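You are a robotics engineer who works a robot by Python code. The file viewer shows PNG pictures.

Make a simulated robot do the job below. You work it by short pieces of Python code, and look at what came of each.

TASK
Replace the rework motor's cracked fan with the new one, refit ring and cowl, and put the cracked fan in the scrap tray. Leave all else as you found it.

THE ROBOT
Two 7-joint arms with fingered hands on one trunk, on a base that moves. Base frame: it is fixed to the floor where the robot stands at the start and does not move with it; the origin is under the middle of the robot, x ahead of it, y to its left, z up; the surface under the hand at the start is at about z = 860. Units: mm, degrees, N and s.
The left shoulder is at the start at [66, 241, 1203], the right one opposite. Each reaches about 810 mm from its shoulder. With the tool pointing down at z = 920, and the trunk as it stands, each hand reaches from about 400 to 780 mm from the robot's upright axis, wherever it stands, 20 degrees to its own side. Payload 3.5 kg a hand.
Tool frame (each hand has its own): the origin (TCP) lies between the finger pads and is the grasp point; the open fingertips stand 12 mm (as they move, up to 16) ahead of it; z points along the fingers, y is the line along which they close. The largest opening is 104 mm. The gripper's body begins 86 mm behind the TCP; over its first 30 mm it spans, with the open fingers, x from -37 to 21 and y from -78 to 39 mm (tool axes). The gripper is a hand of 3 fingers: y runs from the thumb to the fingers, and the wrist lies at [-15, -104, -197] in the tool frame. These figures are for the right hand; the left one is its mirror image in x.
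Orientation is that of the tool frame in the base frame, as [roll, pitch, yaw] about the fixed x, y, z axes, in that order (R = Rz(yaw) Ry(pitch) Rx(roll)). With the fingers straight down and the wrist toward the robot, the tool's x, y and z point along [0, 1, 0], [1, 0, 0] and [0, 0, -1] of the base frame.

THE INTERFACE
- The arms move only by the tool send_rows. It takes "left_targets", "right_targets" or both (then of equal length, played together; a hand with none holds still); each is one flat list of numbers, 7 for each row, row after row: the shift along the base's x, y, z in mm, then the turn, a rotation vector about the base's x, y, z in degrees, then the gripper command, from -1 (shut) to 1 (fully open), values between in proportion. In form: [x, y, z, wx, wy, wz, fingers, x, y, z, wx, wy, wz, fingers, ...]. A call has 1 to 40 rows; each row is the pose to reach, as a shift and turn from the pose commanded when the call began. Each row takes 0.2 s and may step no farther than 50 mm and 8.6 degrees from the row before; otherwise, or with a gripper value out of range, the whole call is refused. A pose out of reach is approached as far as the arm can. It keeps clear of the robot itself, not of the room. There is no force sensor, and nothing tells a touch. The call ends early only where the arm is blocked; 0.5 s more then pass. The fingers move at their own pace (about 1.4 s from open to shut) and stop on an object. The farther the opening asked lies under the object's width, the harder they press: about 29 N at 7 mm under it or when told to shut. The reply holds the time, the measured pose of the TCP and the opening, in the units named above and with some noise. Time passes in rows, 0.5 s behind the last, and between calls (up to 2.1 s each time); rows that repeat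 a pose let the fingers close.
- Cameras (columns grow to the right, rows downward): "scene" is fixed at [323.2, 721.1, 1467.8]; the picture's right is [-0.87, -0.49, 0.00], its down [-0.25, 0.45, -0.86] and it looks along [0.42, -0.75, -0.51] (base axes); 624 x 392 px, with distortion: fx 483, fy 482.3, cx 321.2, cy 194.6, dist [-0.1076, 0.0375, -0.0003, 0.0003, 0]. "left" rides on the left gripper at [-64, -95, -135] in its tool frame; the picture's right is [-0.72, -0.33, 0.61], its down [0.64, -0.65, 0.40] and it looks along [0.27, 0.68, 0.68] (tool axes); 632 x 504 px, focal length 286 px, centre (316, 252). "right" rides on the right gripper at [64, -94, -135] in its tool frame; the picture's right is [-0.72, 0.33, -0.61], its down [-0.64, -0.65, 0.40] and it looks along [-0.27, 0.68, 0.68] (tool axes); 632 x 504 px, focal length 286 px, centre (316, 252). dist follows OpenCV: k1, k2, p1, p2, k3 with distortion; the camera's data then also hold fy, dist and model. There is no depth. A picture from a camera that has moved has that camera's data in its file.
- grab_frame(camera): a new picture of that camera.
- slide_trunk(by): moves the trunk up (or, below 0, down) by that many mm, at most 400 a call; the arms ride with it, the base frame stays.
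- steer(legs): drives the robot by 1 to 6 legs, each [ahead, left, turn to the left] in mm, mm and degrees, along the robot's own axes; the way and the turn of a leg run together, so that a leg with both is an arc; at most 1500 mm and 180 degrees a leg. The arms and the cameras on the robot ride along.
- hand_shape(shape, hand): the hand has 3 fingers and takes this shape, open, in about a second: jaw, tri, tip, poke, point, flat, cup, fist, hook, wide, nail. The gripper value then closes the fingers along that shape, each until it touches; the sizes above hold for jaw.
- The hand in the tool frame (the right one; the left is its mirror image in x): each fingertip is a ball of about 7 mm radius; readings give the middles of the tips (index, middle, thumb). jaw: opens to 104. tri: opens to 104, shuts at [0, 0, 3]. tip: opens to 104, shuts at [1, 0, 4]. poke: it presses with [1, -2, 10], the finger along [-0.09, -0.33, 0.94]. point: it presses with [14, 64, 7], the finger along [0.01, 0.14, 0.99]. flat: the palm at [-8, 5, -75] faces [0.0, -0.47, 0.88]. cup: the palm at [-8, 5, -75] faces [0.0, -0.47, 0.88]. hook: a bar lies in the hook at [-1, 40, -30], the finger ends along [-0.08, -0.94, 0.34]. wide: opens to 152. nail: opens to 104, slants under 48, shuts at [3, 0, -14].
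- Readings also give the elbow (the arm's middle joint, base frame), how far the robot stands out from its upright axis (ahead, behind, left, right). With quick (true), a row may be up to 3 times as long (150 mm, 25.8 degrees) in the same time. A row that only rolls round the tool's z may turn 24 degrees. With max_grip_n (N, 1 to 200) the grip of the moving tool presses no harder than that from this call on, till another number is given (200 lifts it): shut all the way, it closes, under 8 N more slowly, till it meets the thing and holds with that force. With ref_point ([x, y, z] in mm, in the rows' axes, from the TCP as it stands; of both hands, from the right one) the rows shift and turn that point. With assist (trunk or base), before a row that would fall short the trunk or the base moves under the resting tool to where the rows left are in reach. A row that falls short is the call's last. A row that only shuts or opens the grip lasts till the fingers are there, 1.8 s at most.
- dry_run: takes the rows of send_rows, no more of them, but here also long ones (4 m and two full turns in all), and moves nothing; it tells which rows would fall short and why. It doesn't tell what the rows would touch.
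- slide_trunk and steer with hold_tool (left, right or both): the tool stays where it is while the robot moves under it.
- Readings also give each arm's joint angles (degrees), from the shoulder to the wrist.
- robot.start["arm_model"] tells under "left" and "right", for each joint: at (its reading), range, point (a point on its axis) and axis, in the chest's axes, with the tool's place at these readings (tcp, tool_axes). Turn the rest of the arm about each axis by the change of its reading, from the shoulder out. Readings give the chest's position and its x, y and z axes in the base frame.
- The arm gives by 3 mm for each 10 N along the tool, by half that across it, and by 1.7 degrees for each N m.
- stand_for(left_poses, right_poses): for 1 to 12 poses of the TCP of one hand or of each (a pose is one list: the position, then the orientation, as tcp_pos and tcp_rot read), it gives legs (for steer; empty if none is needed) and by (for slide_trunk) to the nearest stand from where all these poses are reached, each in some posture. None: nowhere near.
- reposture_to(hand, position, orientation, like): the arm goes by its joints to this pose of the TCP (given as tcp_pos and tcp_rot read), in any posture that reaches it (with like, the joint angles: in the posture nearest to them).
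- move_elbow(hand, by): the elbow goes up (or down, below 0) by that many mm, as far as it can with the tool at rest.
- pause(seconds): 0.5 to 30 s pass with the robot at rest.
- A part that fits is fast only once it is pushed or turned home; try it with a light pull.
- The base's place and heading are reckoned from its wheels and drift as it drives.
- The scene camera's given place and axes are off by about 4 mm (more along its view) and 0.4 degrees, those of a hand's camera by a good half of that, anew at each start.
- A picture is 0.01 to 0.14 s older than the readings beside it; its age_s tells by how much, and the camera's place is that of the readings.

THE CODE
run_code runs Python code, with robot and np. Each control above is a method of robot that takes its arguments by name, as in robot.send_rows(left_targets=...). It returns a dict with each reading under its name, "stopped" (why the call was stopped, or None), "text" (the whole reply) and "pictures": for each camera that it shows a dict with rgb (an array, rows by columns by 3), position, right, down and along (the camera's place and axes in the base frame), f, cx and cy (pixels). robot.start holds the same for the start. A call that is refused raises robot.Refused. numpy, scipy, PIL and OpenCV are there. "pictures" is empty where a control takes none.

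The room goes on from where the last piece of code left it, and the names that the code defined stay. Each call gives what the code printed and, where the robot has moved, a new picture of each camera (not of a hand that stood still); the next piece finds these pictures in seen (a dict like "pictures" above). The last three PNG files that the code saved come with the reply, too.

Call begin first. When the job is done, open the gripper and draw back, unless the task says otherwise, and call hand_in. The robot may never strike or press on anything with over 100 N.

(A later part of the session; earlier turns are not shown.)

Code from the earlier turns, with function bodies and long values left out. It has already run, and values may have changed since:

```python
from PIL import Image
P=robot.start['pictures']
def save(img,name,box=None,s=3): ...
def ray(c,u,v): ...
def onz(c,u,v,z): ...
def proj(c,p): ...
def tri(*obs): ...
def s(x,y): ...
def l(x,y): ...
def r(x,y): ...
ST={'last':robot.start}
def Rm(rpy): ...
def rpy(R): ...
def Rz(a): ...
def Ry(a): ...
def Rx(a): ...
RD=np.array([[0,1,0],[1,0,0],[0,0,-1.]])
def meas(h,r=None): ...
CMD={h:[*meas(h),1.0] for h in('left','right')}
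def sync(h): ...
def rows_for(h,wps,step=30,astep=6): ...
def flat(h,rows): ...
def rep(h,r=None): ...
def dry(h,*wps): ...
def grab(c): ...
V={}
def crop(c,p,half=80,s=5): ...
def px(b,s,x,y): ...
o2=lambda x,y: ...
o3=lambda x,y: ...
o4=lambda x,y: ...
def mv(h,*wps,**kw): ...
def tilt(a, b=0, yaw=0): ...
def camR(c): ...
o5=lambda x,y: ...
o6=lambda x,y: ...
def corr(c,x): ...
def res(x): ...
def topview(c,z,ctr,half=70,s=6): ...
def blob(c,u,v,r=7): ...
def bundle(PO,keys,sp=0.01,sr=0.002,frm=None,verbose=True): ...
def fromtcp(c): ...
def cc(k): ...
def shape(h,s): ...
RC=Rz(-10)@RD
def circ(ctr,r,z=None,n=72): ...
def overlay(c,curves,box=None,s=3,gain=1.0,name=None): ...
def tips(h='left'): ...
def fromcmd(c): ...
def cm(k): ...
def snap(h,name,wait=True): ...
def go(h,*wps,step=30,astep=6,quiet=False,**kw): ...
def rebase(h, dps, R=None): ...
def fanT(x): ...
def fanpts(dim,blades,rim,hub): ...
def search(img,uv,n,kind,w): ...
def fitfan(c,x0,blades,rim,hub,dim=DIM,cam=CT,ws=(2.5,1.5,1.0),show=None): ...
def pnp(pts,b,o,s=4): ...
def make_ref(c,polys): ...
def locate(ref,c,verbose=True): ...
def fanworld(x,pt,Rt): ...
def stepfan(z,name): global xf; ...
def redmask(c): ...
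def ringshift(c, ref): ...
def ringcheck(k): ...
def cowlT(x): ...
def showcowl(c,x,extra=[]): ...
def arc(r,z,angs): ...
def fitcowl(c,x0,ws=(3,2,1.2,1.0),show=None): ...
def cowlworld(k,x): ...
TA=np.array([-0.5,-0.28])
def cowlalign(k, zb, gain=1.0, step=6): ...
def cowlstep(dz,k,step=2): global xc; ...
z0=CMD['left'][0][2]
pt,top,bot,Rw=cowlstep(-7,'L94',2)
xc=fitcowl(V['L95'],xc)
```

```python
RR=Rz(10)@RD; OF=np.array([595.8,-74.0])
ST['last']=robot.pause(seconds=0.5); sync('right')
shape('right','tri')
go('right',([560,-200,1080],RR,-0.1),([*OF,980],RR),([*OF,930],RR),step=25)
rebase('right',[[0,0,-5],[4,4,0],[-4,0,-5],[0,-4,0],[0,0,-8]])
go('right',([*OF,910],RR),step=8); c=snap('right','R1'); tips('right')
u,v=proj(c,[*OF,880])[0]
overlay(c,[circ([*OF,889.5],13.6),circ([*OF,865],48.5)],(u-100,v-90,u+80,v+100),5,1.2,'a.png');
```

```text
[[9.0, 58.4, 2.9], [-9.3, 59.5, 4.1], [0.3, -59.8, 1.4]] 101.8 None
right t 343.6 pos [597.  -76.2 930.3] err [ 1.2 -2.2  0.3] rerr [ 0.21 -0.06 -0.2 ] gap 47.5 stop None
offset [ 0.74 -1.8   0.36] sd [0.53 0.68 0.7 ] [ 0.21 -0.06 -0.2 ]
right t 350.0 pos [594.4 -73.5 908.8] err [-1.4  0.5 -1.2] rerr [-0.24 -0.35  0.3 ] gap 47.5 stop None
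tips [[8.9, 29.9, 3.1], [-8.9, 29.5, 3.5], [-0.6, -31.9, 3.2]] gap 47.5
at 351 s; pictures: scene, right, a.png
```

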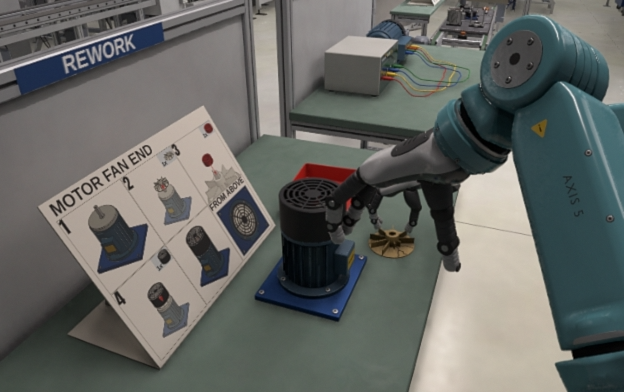

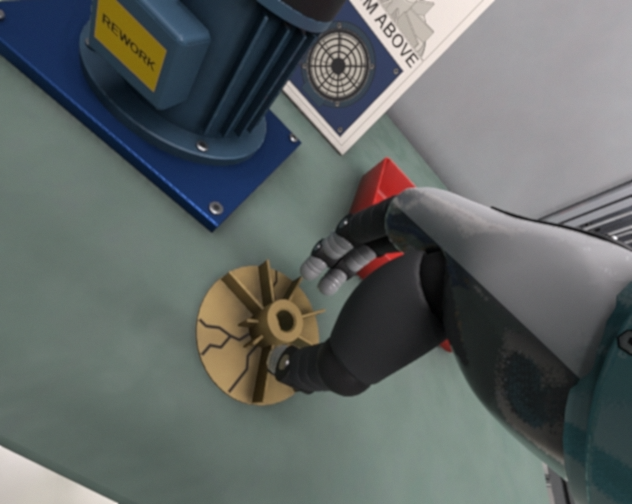

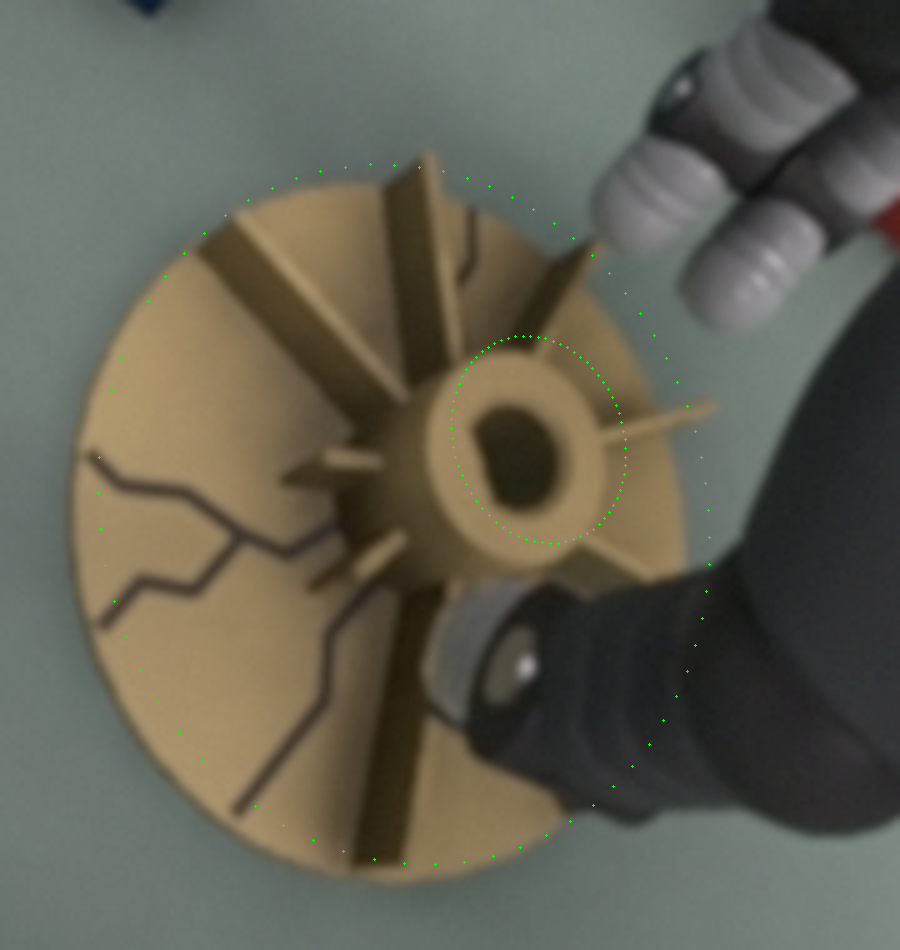

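```python
OF=np.array([594.3,-74.0])
go('right',([*OF,889],RR),step=5)
go('right',(None,None,-1),(None,None,-1),max_grip_n=14); ST['last']=robot.pause(seconds=1.0); tips('right')
go('right',([*OF,905],RR),step=3); tips('right')
go('right',([*OF,960],RR),([540,-150,975],RR),step=15); tips('right')
print(ST['last']['stands out'])
```

```text
right t 352.0 pos [595.4 -72.4 888.5] err [ 1.1  1.6 -0.5] rerr [-0.24 -0.35  0.3 ] gap 47.5 stop None
right t 354.0 pos [595.4 -72.4 888.7] err [ 1.1  1.6 -0.3] rerr [-0.24 -0.35  0.3 ] gap 22.2 stop None
tips [[8.0, 15.1, 3.8], [-9.0, 15.3, 3.7], [-0.5, -20.5, 2.2]] gap 21.8
right t 356.5 pos [594.5 -74.8 904.2] err [ 0.2 -0.8 -0.8] rerr [-0.24 -0.35  0.3 ] gap 20.4 stop None
tips [[9.2, 16.4, 4.2], [-9.0, 15.3, 3.7], [-0.5, -20.5, 2.2]] gap 20.4
right t 359.2 pos [ 540.2 -149.6  974. ] err [ 0.2  0.4 -1. ] rerr [-0.28 -0.15  0.4 ] gap 20.4 stop None
tips [[9.2, 16.4, 4.2], [-9.0, 15.3, 3.7], [-0.5, -20.5, 2.2]] gap 20.4
[596.0, 240.0, 588.0, 487.0]
at 359 s; pictures: scene, right
```

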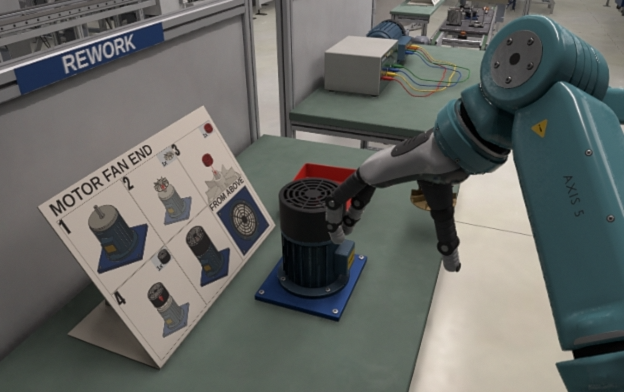

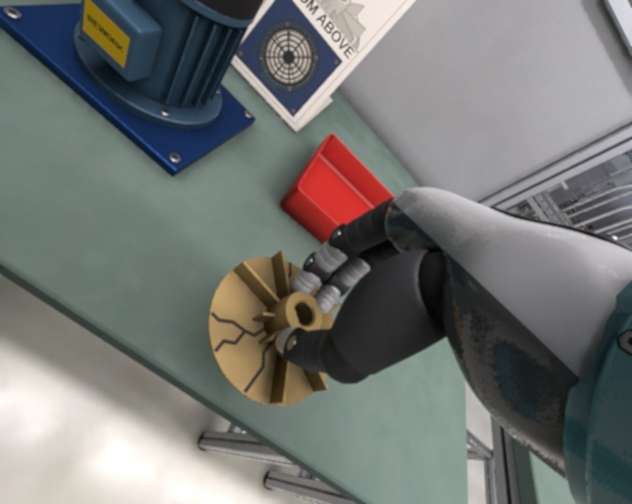

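```python
r_=robot.steer(legs=[[130,0,0]]); ST['last']=r_; print(r_['text'])
ST['last']=robot.pause(seconds=0.5); sync('left'); sync('right')
dry('right',([795,-163,975],RR),([795,-163,890],RR))
```

```text
time_s: 360.8
left_tcp_pos: [580.1, 329.3, 1169.4]
left_tcp_rot: [179.9, 0.2, 89.9]
left_finger_gap: 103.4
left_shape: jaw
left_fingertips: [[-5.9, 58.4, 3.3], [10.7, 58.6, 4.0], [0.0, -59.9, 1.4]]
left_joint angles: [85.1, 67.9, -39.8, 119.7, 76.9, -100.8, 43.0]
left_elbow: [329.5, 510.9, 1197.9]
right_tcp_pos: [667.3, -153.4, 974.1]
right_tcp_rot: [-179.9, 0.3, 100.0]
right_finger_gap: 20.4
right_shape: tri
right_fingertips: [[9.2, 16.4, 4.2], [-9.0, 15.3, 3.7], [-0.5, -20.5, 2.2]]
right_joint angles: [74.2, 40.5, -67.0, 110.0, 46.1, -80.6, 53.1]
right_elbow: [423.5, -417.7, 1118.4]
trunk travel left (down, up): [-300.0, 454.0]
robot x, y, heading: [128.2, 1.9, -0.1]
stands out: [597.0, 240.0, 588.0, 486.0]
chest position: [174.5, -1.0, 1206.3]
chest axes: [[0.9918, -0.0044, -0.1277], [0.0044, 1.0, 0.0], [0.1277, -0.0006, 0.9918]]
every row is in reach
right fingertips at the last pose, as now bent (base frame): [[809.0, -150.0, 886.0], [811.0, -168.0, 886.0], [775.0, -166.0, 887.0]]
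at 361 s; pictures: scene, right, left
```

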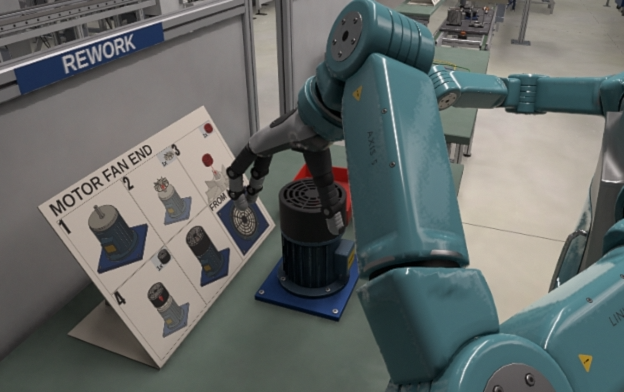

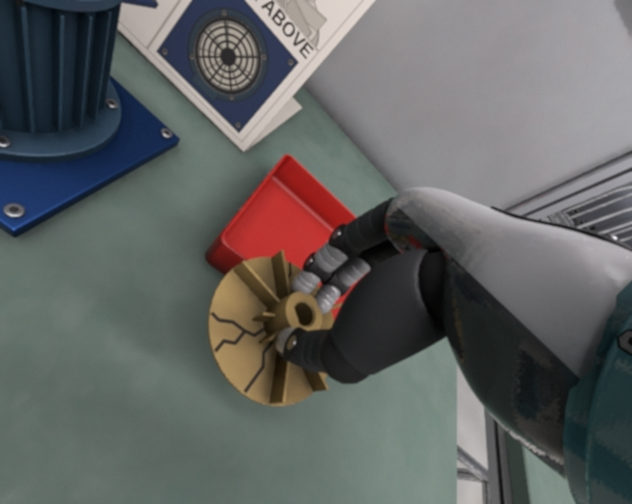

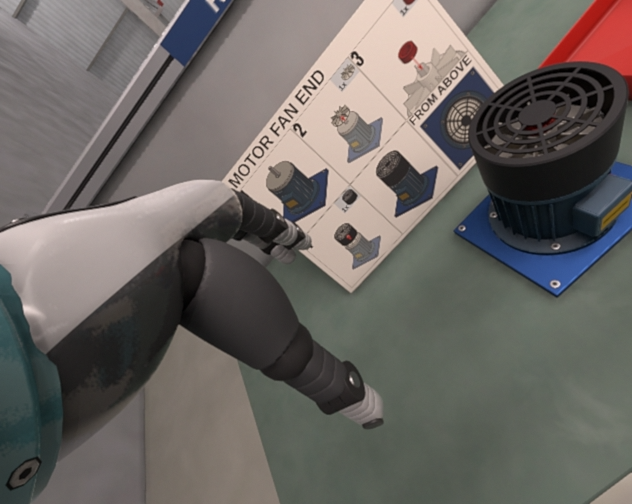

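```python
TP=np.array([800,-163.])
dry('right',([*TP,975],RR),([*TP,888],RR))
go('right',([*TP,975],RR),step=20)
go('right',([*TP,935],RR),step=10)
c=snap('right','R2'); tips('right'); print(ST['last']['right_joint angles'])
TC=np.array([[905,-240,895],[755,-278,895],[705,-82,895],[863,-52,895],[905,-240,895]])
ln=np.vstack([np.linspace(TC[i],TC[i+1],30) for i in range(4)])
overlay(c,[ln,circ([*TP,864],49)],None,2,1.0,'a.png');
```

```text
every row is in reach
right fingertips at the last pose, as now bent (base frame): [[814.0, -150.0, 884.0], [816.0, -168.0, 884.0], [780.0, -166.0, 885.0]]
right t 363.1 pos [ 801.1 -162.8  976.2] err [1.1 0.2 1.2] rerr [-0.08 -0.12  0.2 ] gap 20.4 stop None
right t 364.3 pos [ 799.9 -162.8  935.3] err [-0.1  0.2  0.3] rerr [-0.18 -0.13  0.2 ] gap 20.4 stop None
tips [[9.2, 16.4, 4.2], [-9.0, 15.3, 3.7], [-0.5, -20.5, 2.2]] gap 20.4
[77.3, 24.7, -67.6, 67.4, 49.4, -62.6, 31.5]
at 365 s; pictures: scene, right, a.png
```

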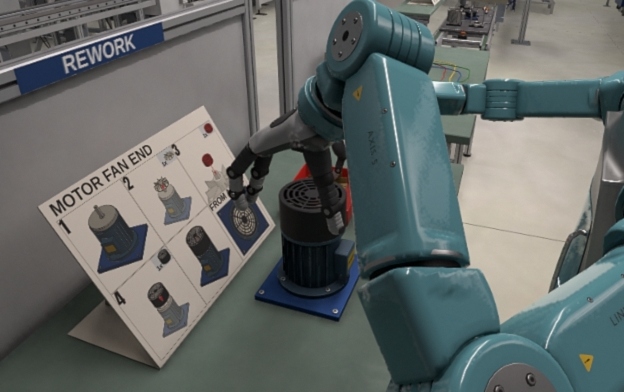

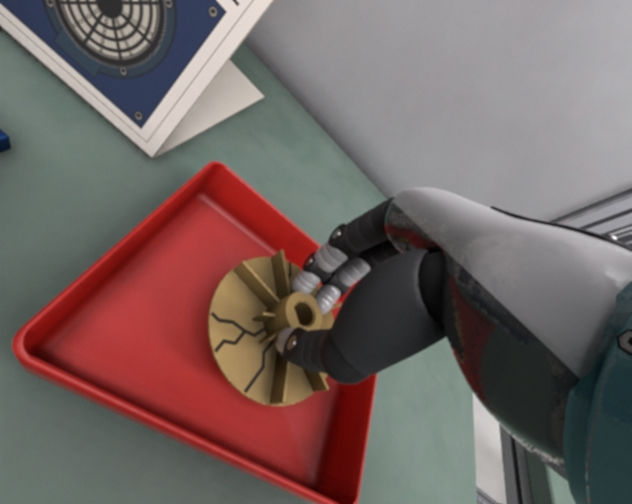

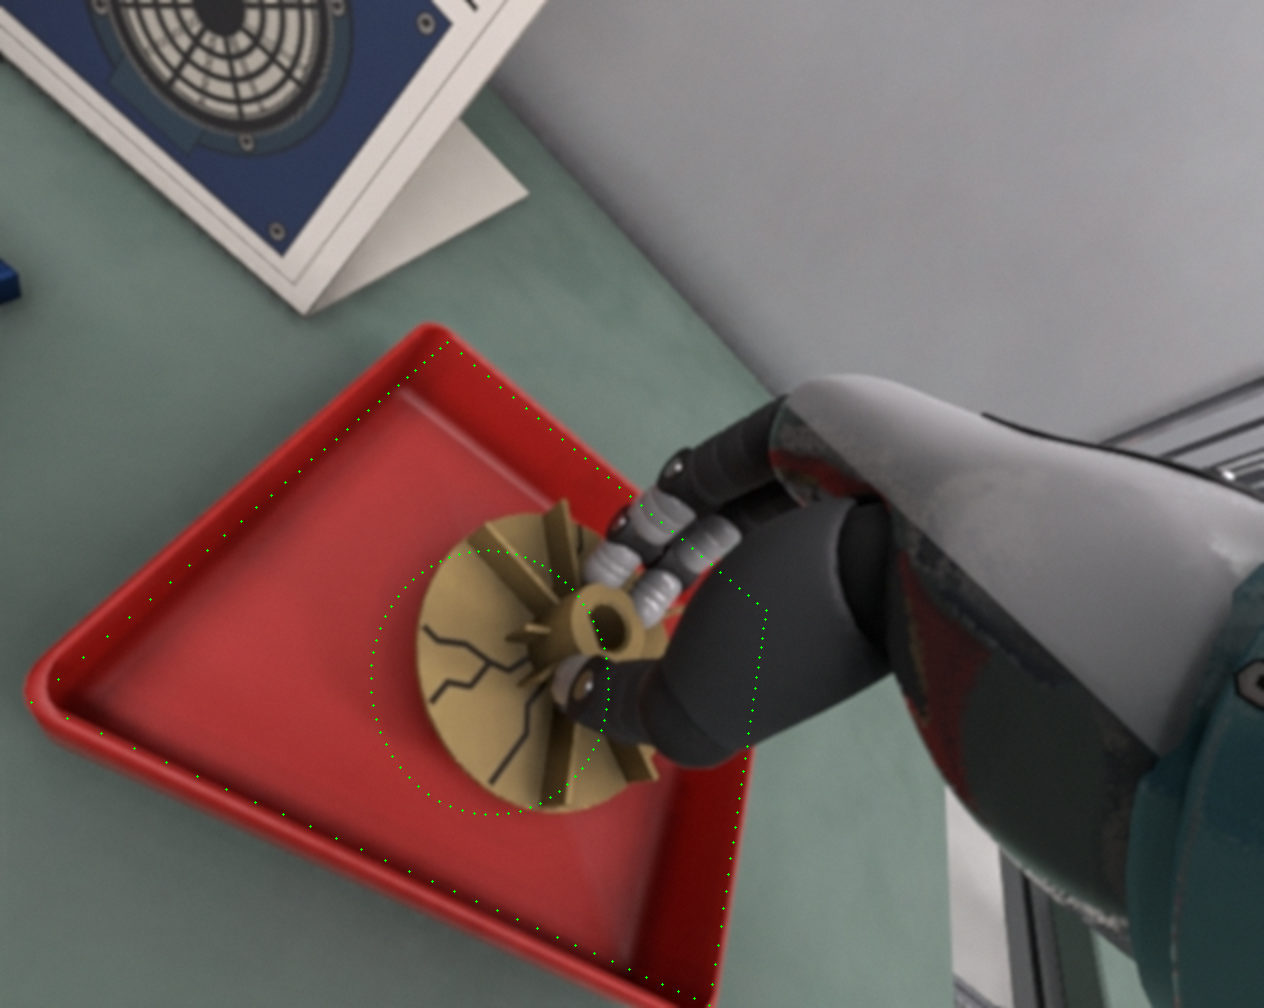

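```python
go('right',([*TP,901],RR),step=7)
for z in (898,896,894,892,890,888):
    go('right',([*TP,z],RR),step=2)
    if meas('right')[0][2]-z>2.0: break
c=snap('right','R3'); rep('right'); tips('right')
```

```text
right t 366.3 pos [ 800.1 -161.7  900.9] err [ 0.1  1.3 -0.1] rerr [-0.16 -0.23  0.2 ] gap 20.4 stop None
right t 366.9 pos [ 799.2 -161.8  898.7] err [-0.8  1.2  0.7] rerr [-0.16 -0.23  0.2 ] gap 20.4 stop None
right t 367.5 pos [ 798.5 -160.7  896.8] err [-1.5  2.3  0.8] rerr [-0.18 -0.13  0.2 ] gap 20.4 stop None
right t 367.9 pos [ 800.6 -160.4  893.8] err [ 0.6  2.6 -0.2] rerr [-0.18 -0.13  0.2 ] gap 20.4 stop None
right t 368.3 pos [ 800.  -161.1  891.8] err [ 0.   1.9 -0.2] rerr [-0.16 -0.23  0.2 ] gap 20.6 stop None
right t 368.8 pos [ 800.3 -161.   891.3] err [0.3 2.  1.3] rerr [-0.13 -0.43  0.2 ] gap 21.2 stop None
right t 369.2 pos [ 799.9 -162.2  892.9] err [-0.1  0.8  4.9] rerr [-0.13 -0.43  0.2 ] gap 21.3 stop None
right t 369.7 pos [ 799.9 -162.2  892.8] err [-0.1  0.8  4.8] rerr [-0.13 -0.43  0.2 ] gap 21.3 stop None
tips [[9.2, 14.4, 3.3], [-8.8, 14.1, 3.6], [-0.5, -20.8, 2.7]] gap 21.3
at 370 s; pictures: scene, right
```

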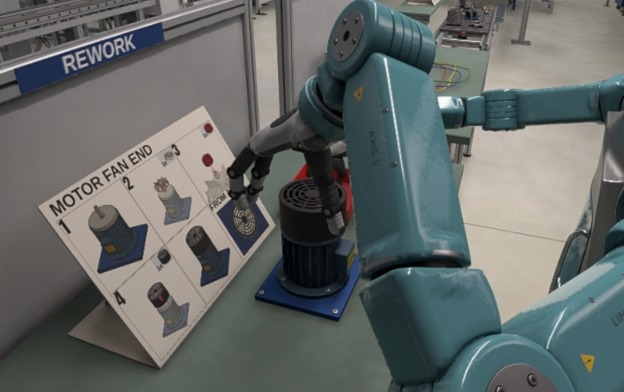

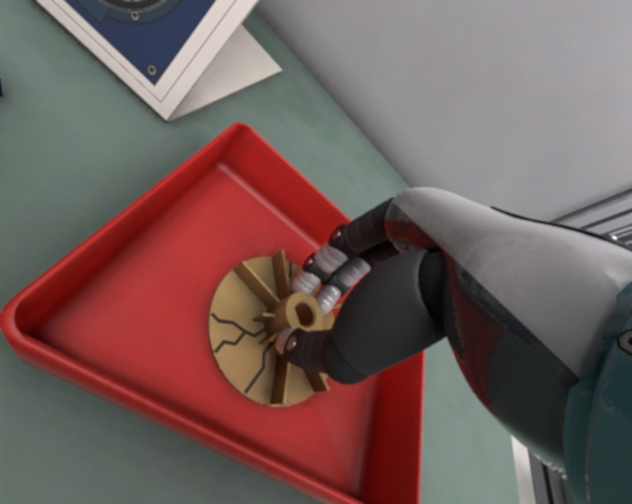

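```python
go('right',([*TP,892],RR),step=2)
go('right',(None,None,-0.1),(None,None,-0.1)); tips('right')
go('right',([*TP,980],RR),step=12)
go('right',([700,-200,1120],RD,1.0),step=25)
r_=robot.steer(legs=[[-130,0,0]]); ST['last']=r_; print(r_['stopped'],r_['robot x, y, heading'])
ST['last']=robot.pause(seconds=0.5); sync('left'); sync('right')
go('left',([400,290,1185],RD,1.0))
go('right',([540,-170,1190],RD,1.0))
ST['last']=robot.pause(seconds=2)
s_=snap('scene','Send',False)
Image.fromarray(np.hstack([overlay(c_,[],(200,120,420,340),3,1.3) for c_ in(P['scene'],s_)])).save('a.png')
print(ST['last']['left_finger_gap'],ST['last']['right_finger_gap'])
```

```text
right t 370.3 pos [ 799.8 -162.2  893.1] err [-0.2  0.8  1.1] rerr [-0.16 -0.23  0.2 ] gap 21.3 stop None
right t 371.9 pos [ 799.8 -162.3  892.9] err [-0.2  0.7  0.9] rerr [-0.18 -0.13  0.2 ] gap 47.0 stop None
tips [[8.9, 29.3, 4.2], [-9.2, 31.0, 3.9], [-0.2, -31.0, 3.3]] gap 47.0
right t 374.0 pos [ 799.3 -161.9  980. ] err [-0.7  1.1  0. ] rerr [-0.16 -0.23  0.2 ] gap 47.0 stop None
right t 376.1 pos [ 700.  -198.5 1119.9] err [ 0.   1.5 -0.1] rerr [ 0.  -0.2 -0. ] gap 103.3 stop None
None [-2.2, -1.2, -0.1]
left t 379.7 pos [ 400.1  290.  1185.6] err [0.1 0.  0.6] rerr [ 0.2 -0.1 -0.2] gap 103.4 stop None
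right t 380.7 pos [ 540.  -170.1 1190.3] err [ 0.  -0.1  0.3] rerr [-0.  -0.3 -0.2] gap 103.3 stop None
103.4 103.3
at 383 s; pictures: scene, right, left, a.png
```

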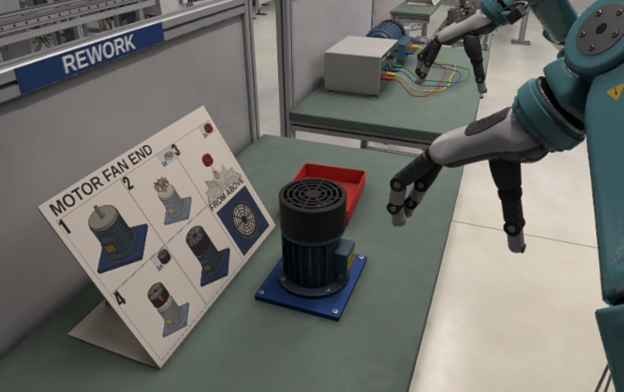

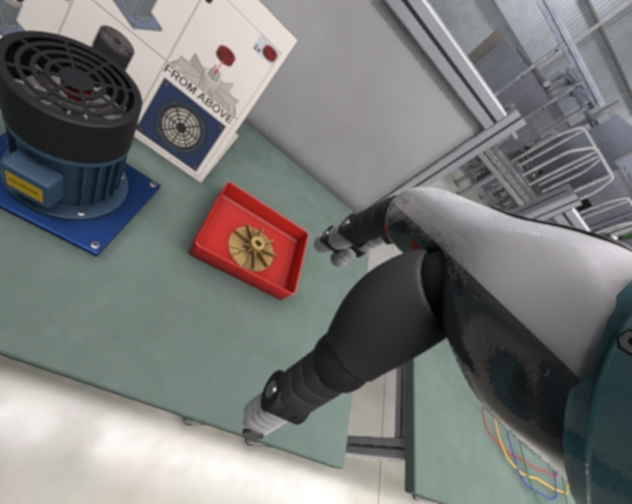

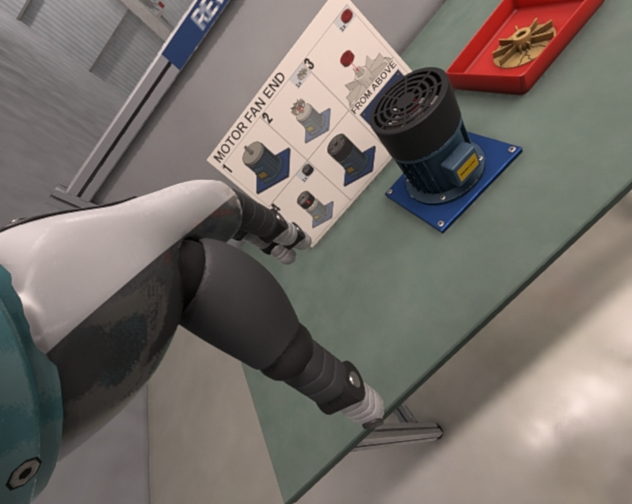

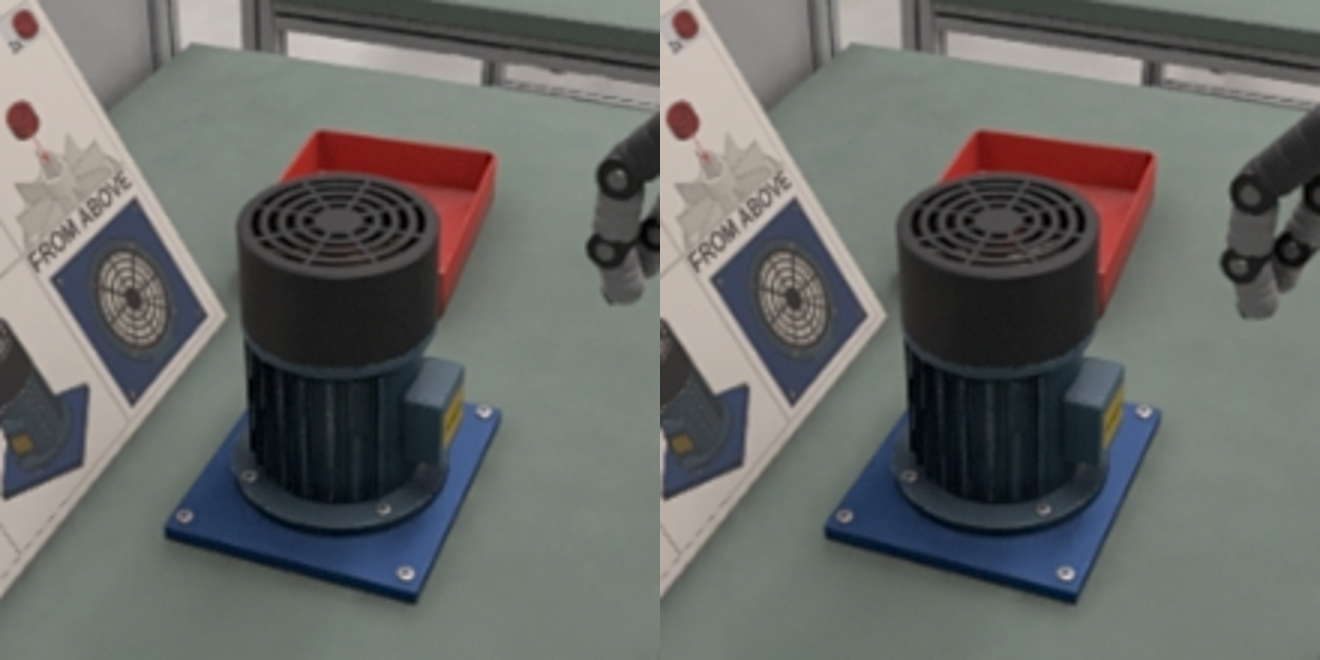

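Request:
hand_in()

```text
Handed in.
```

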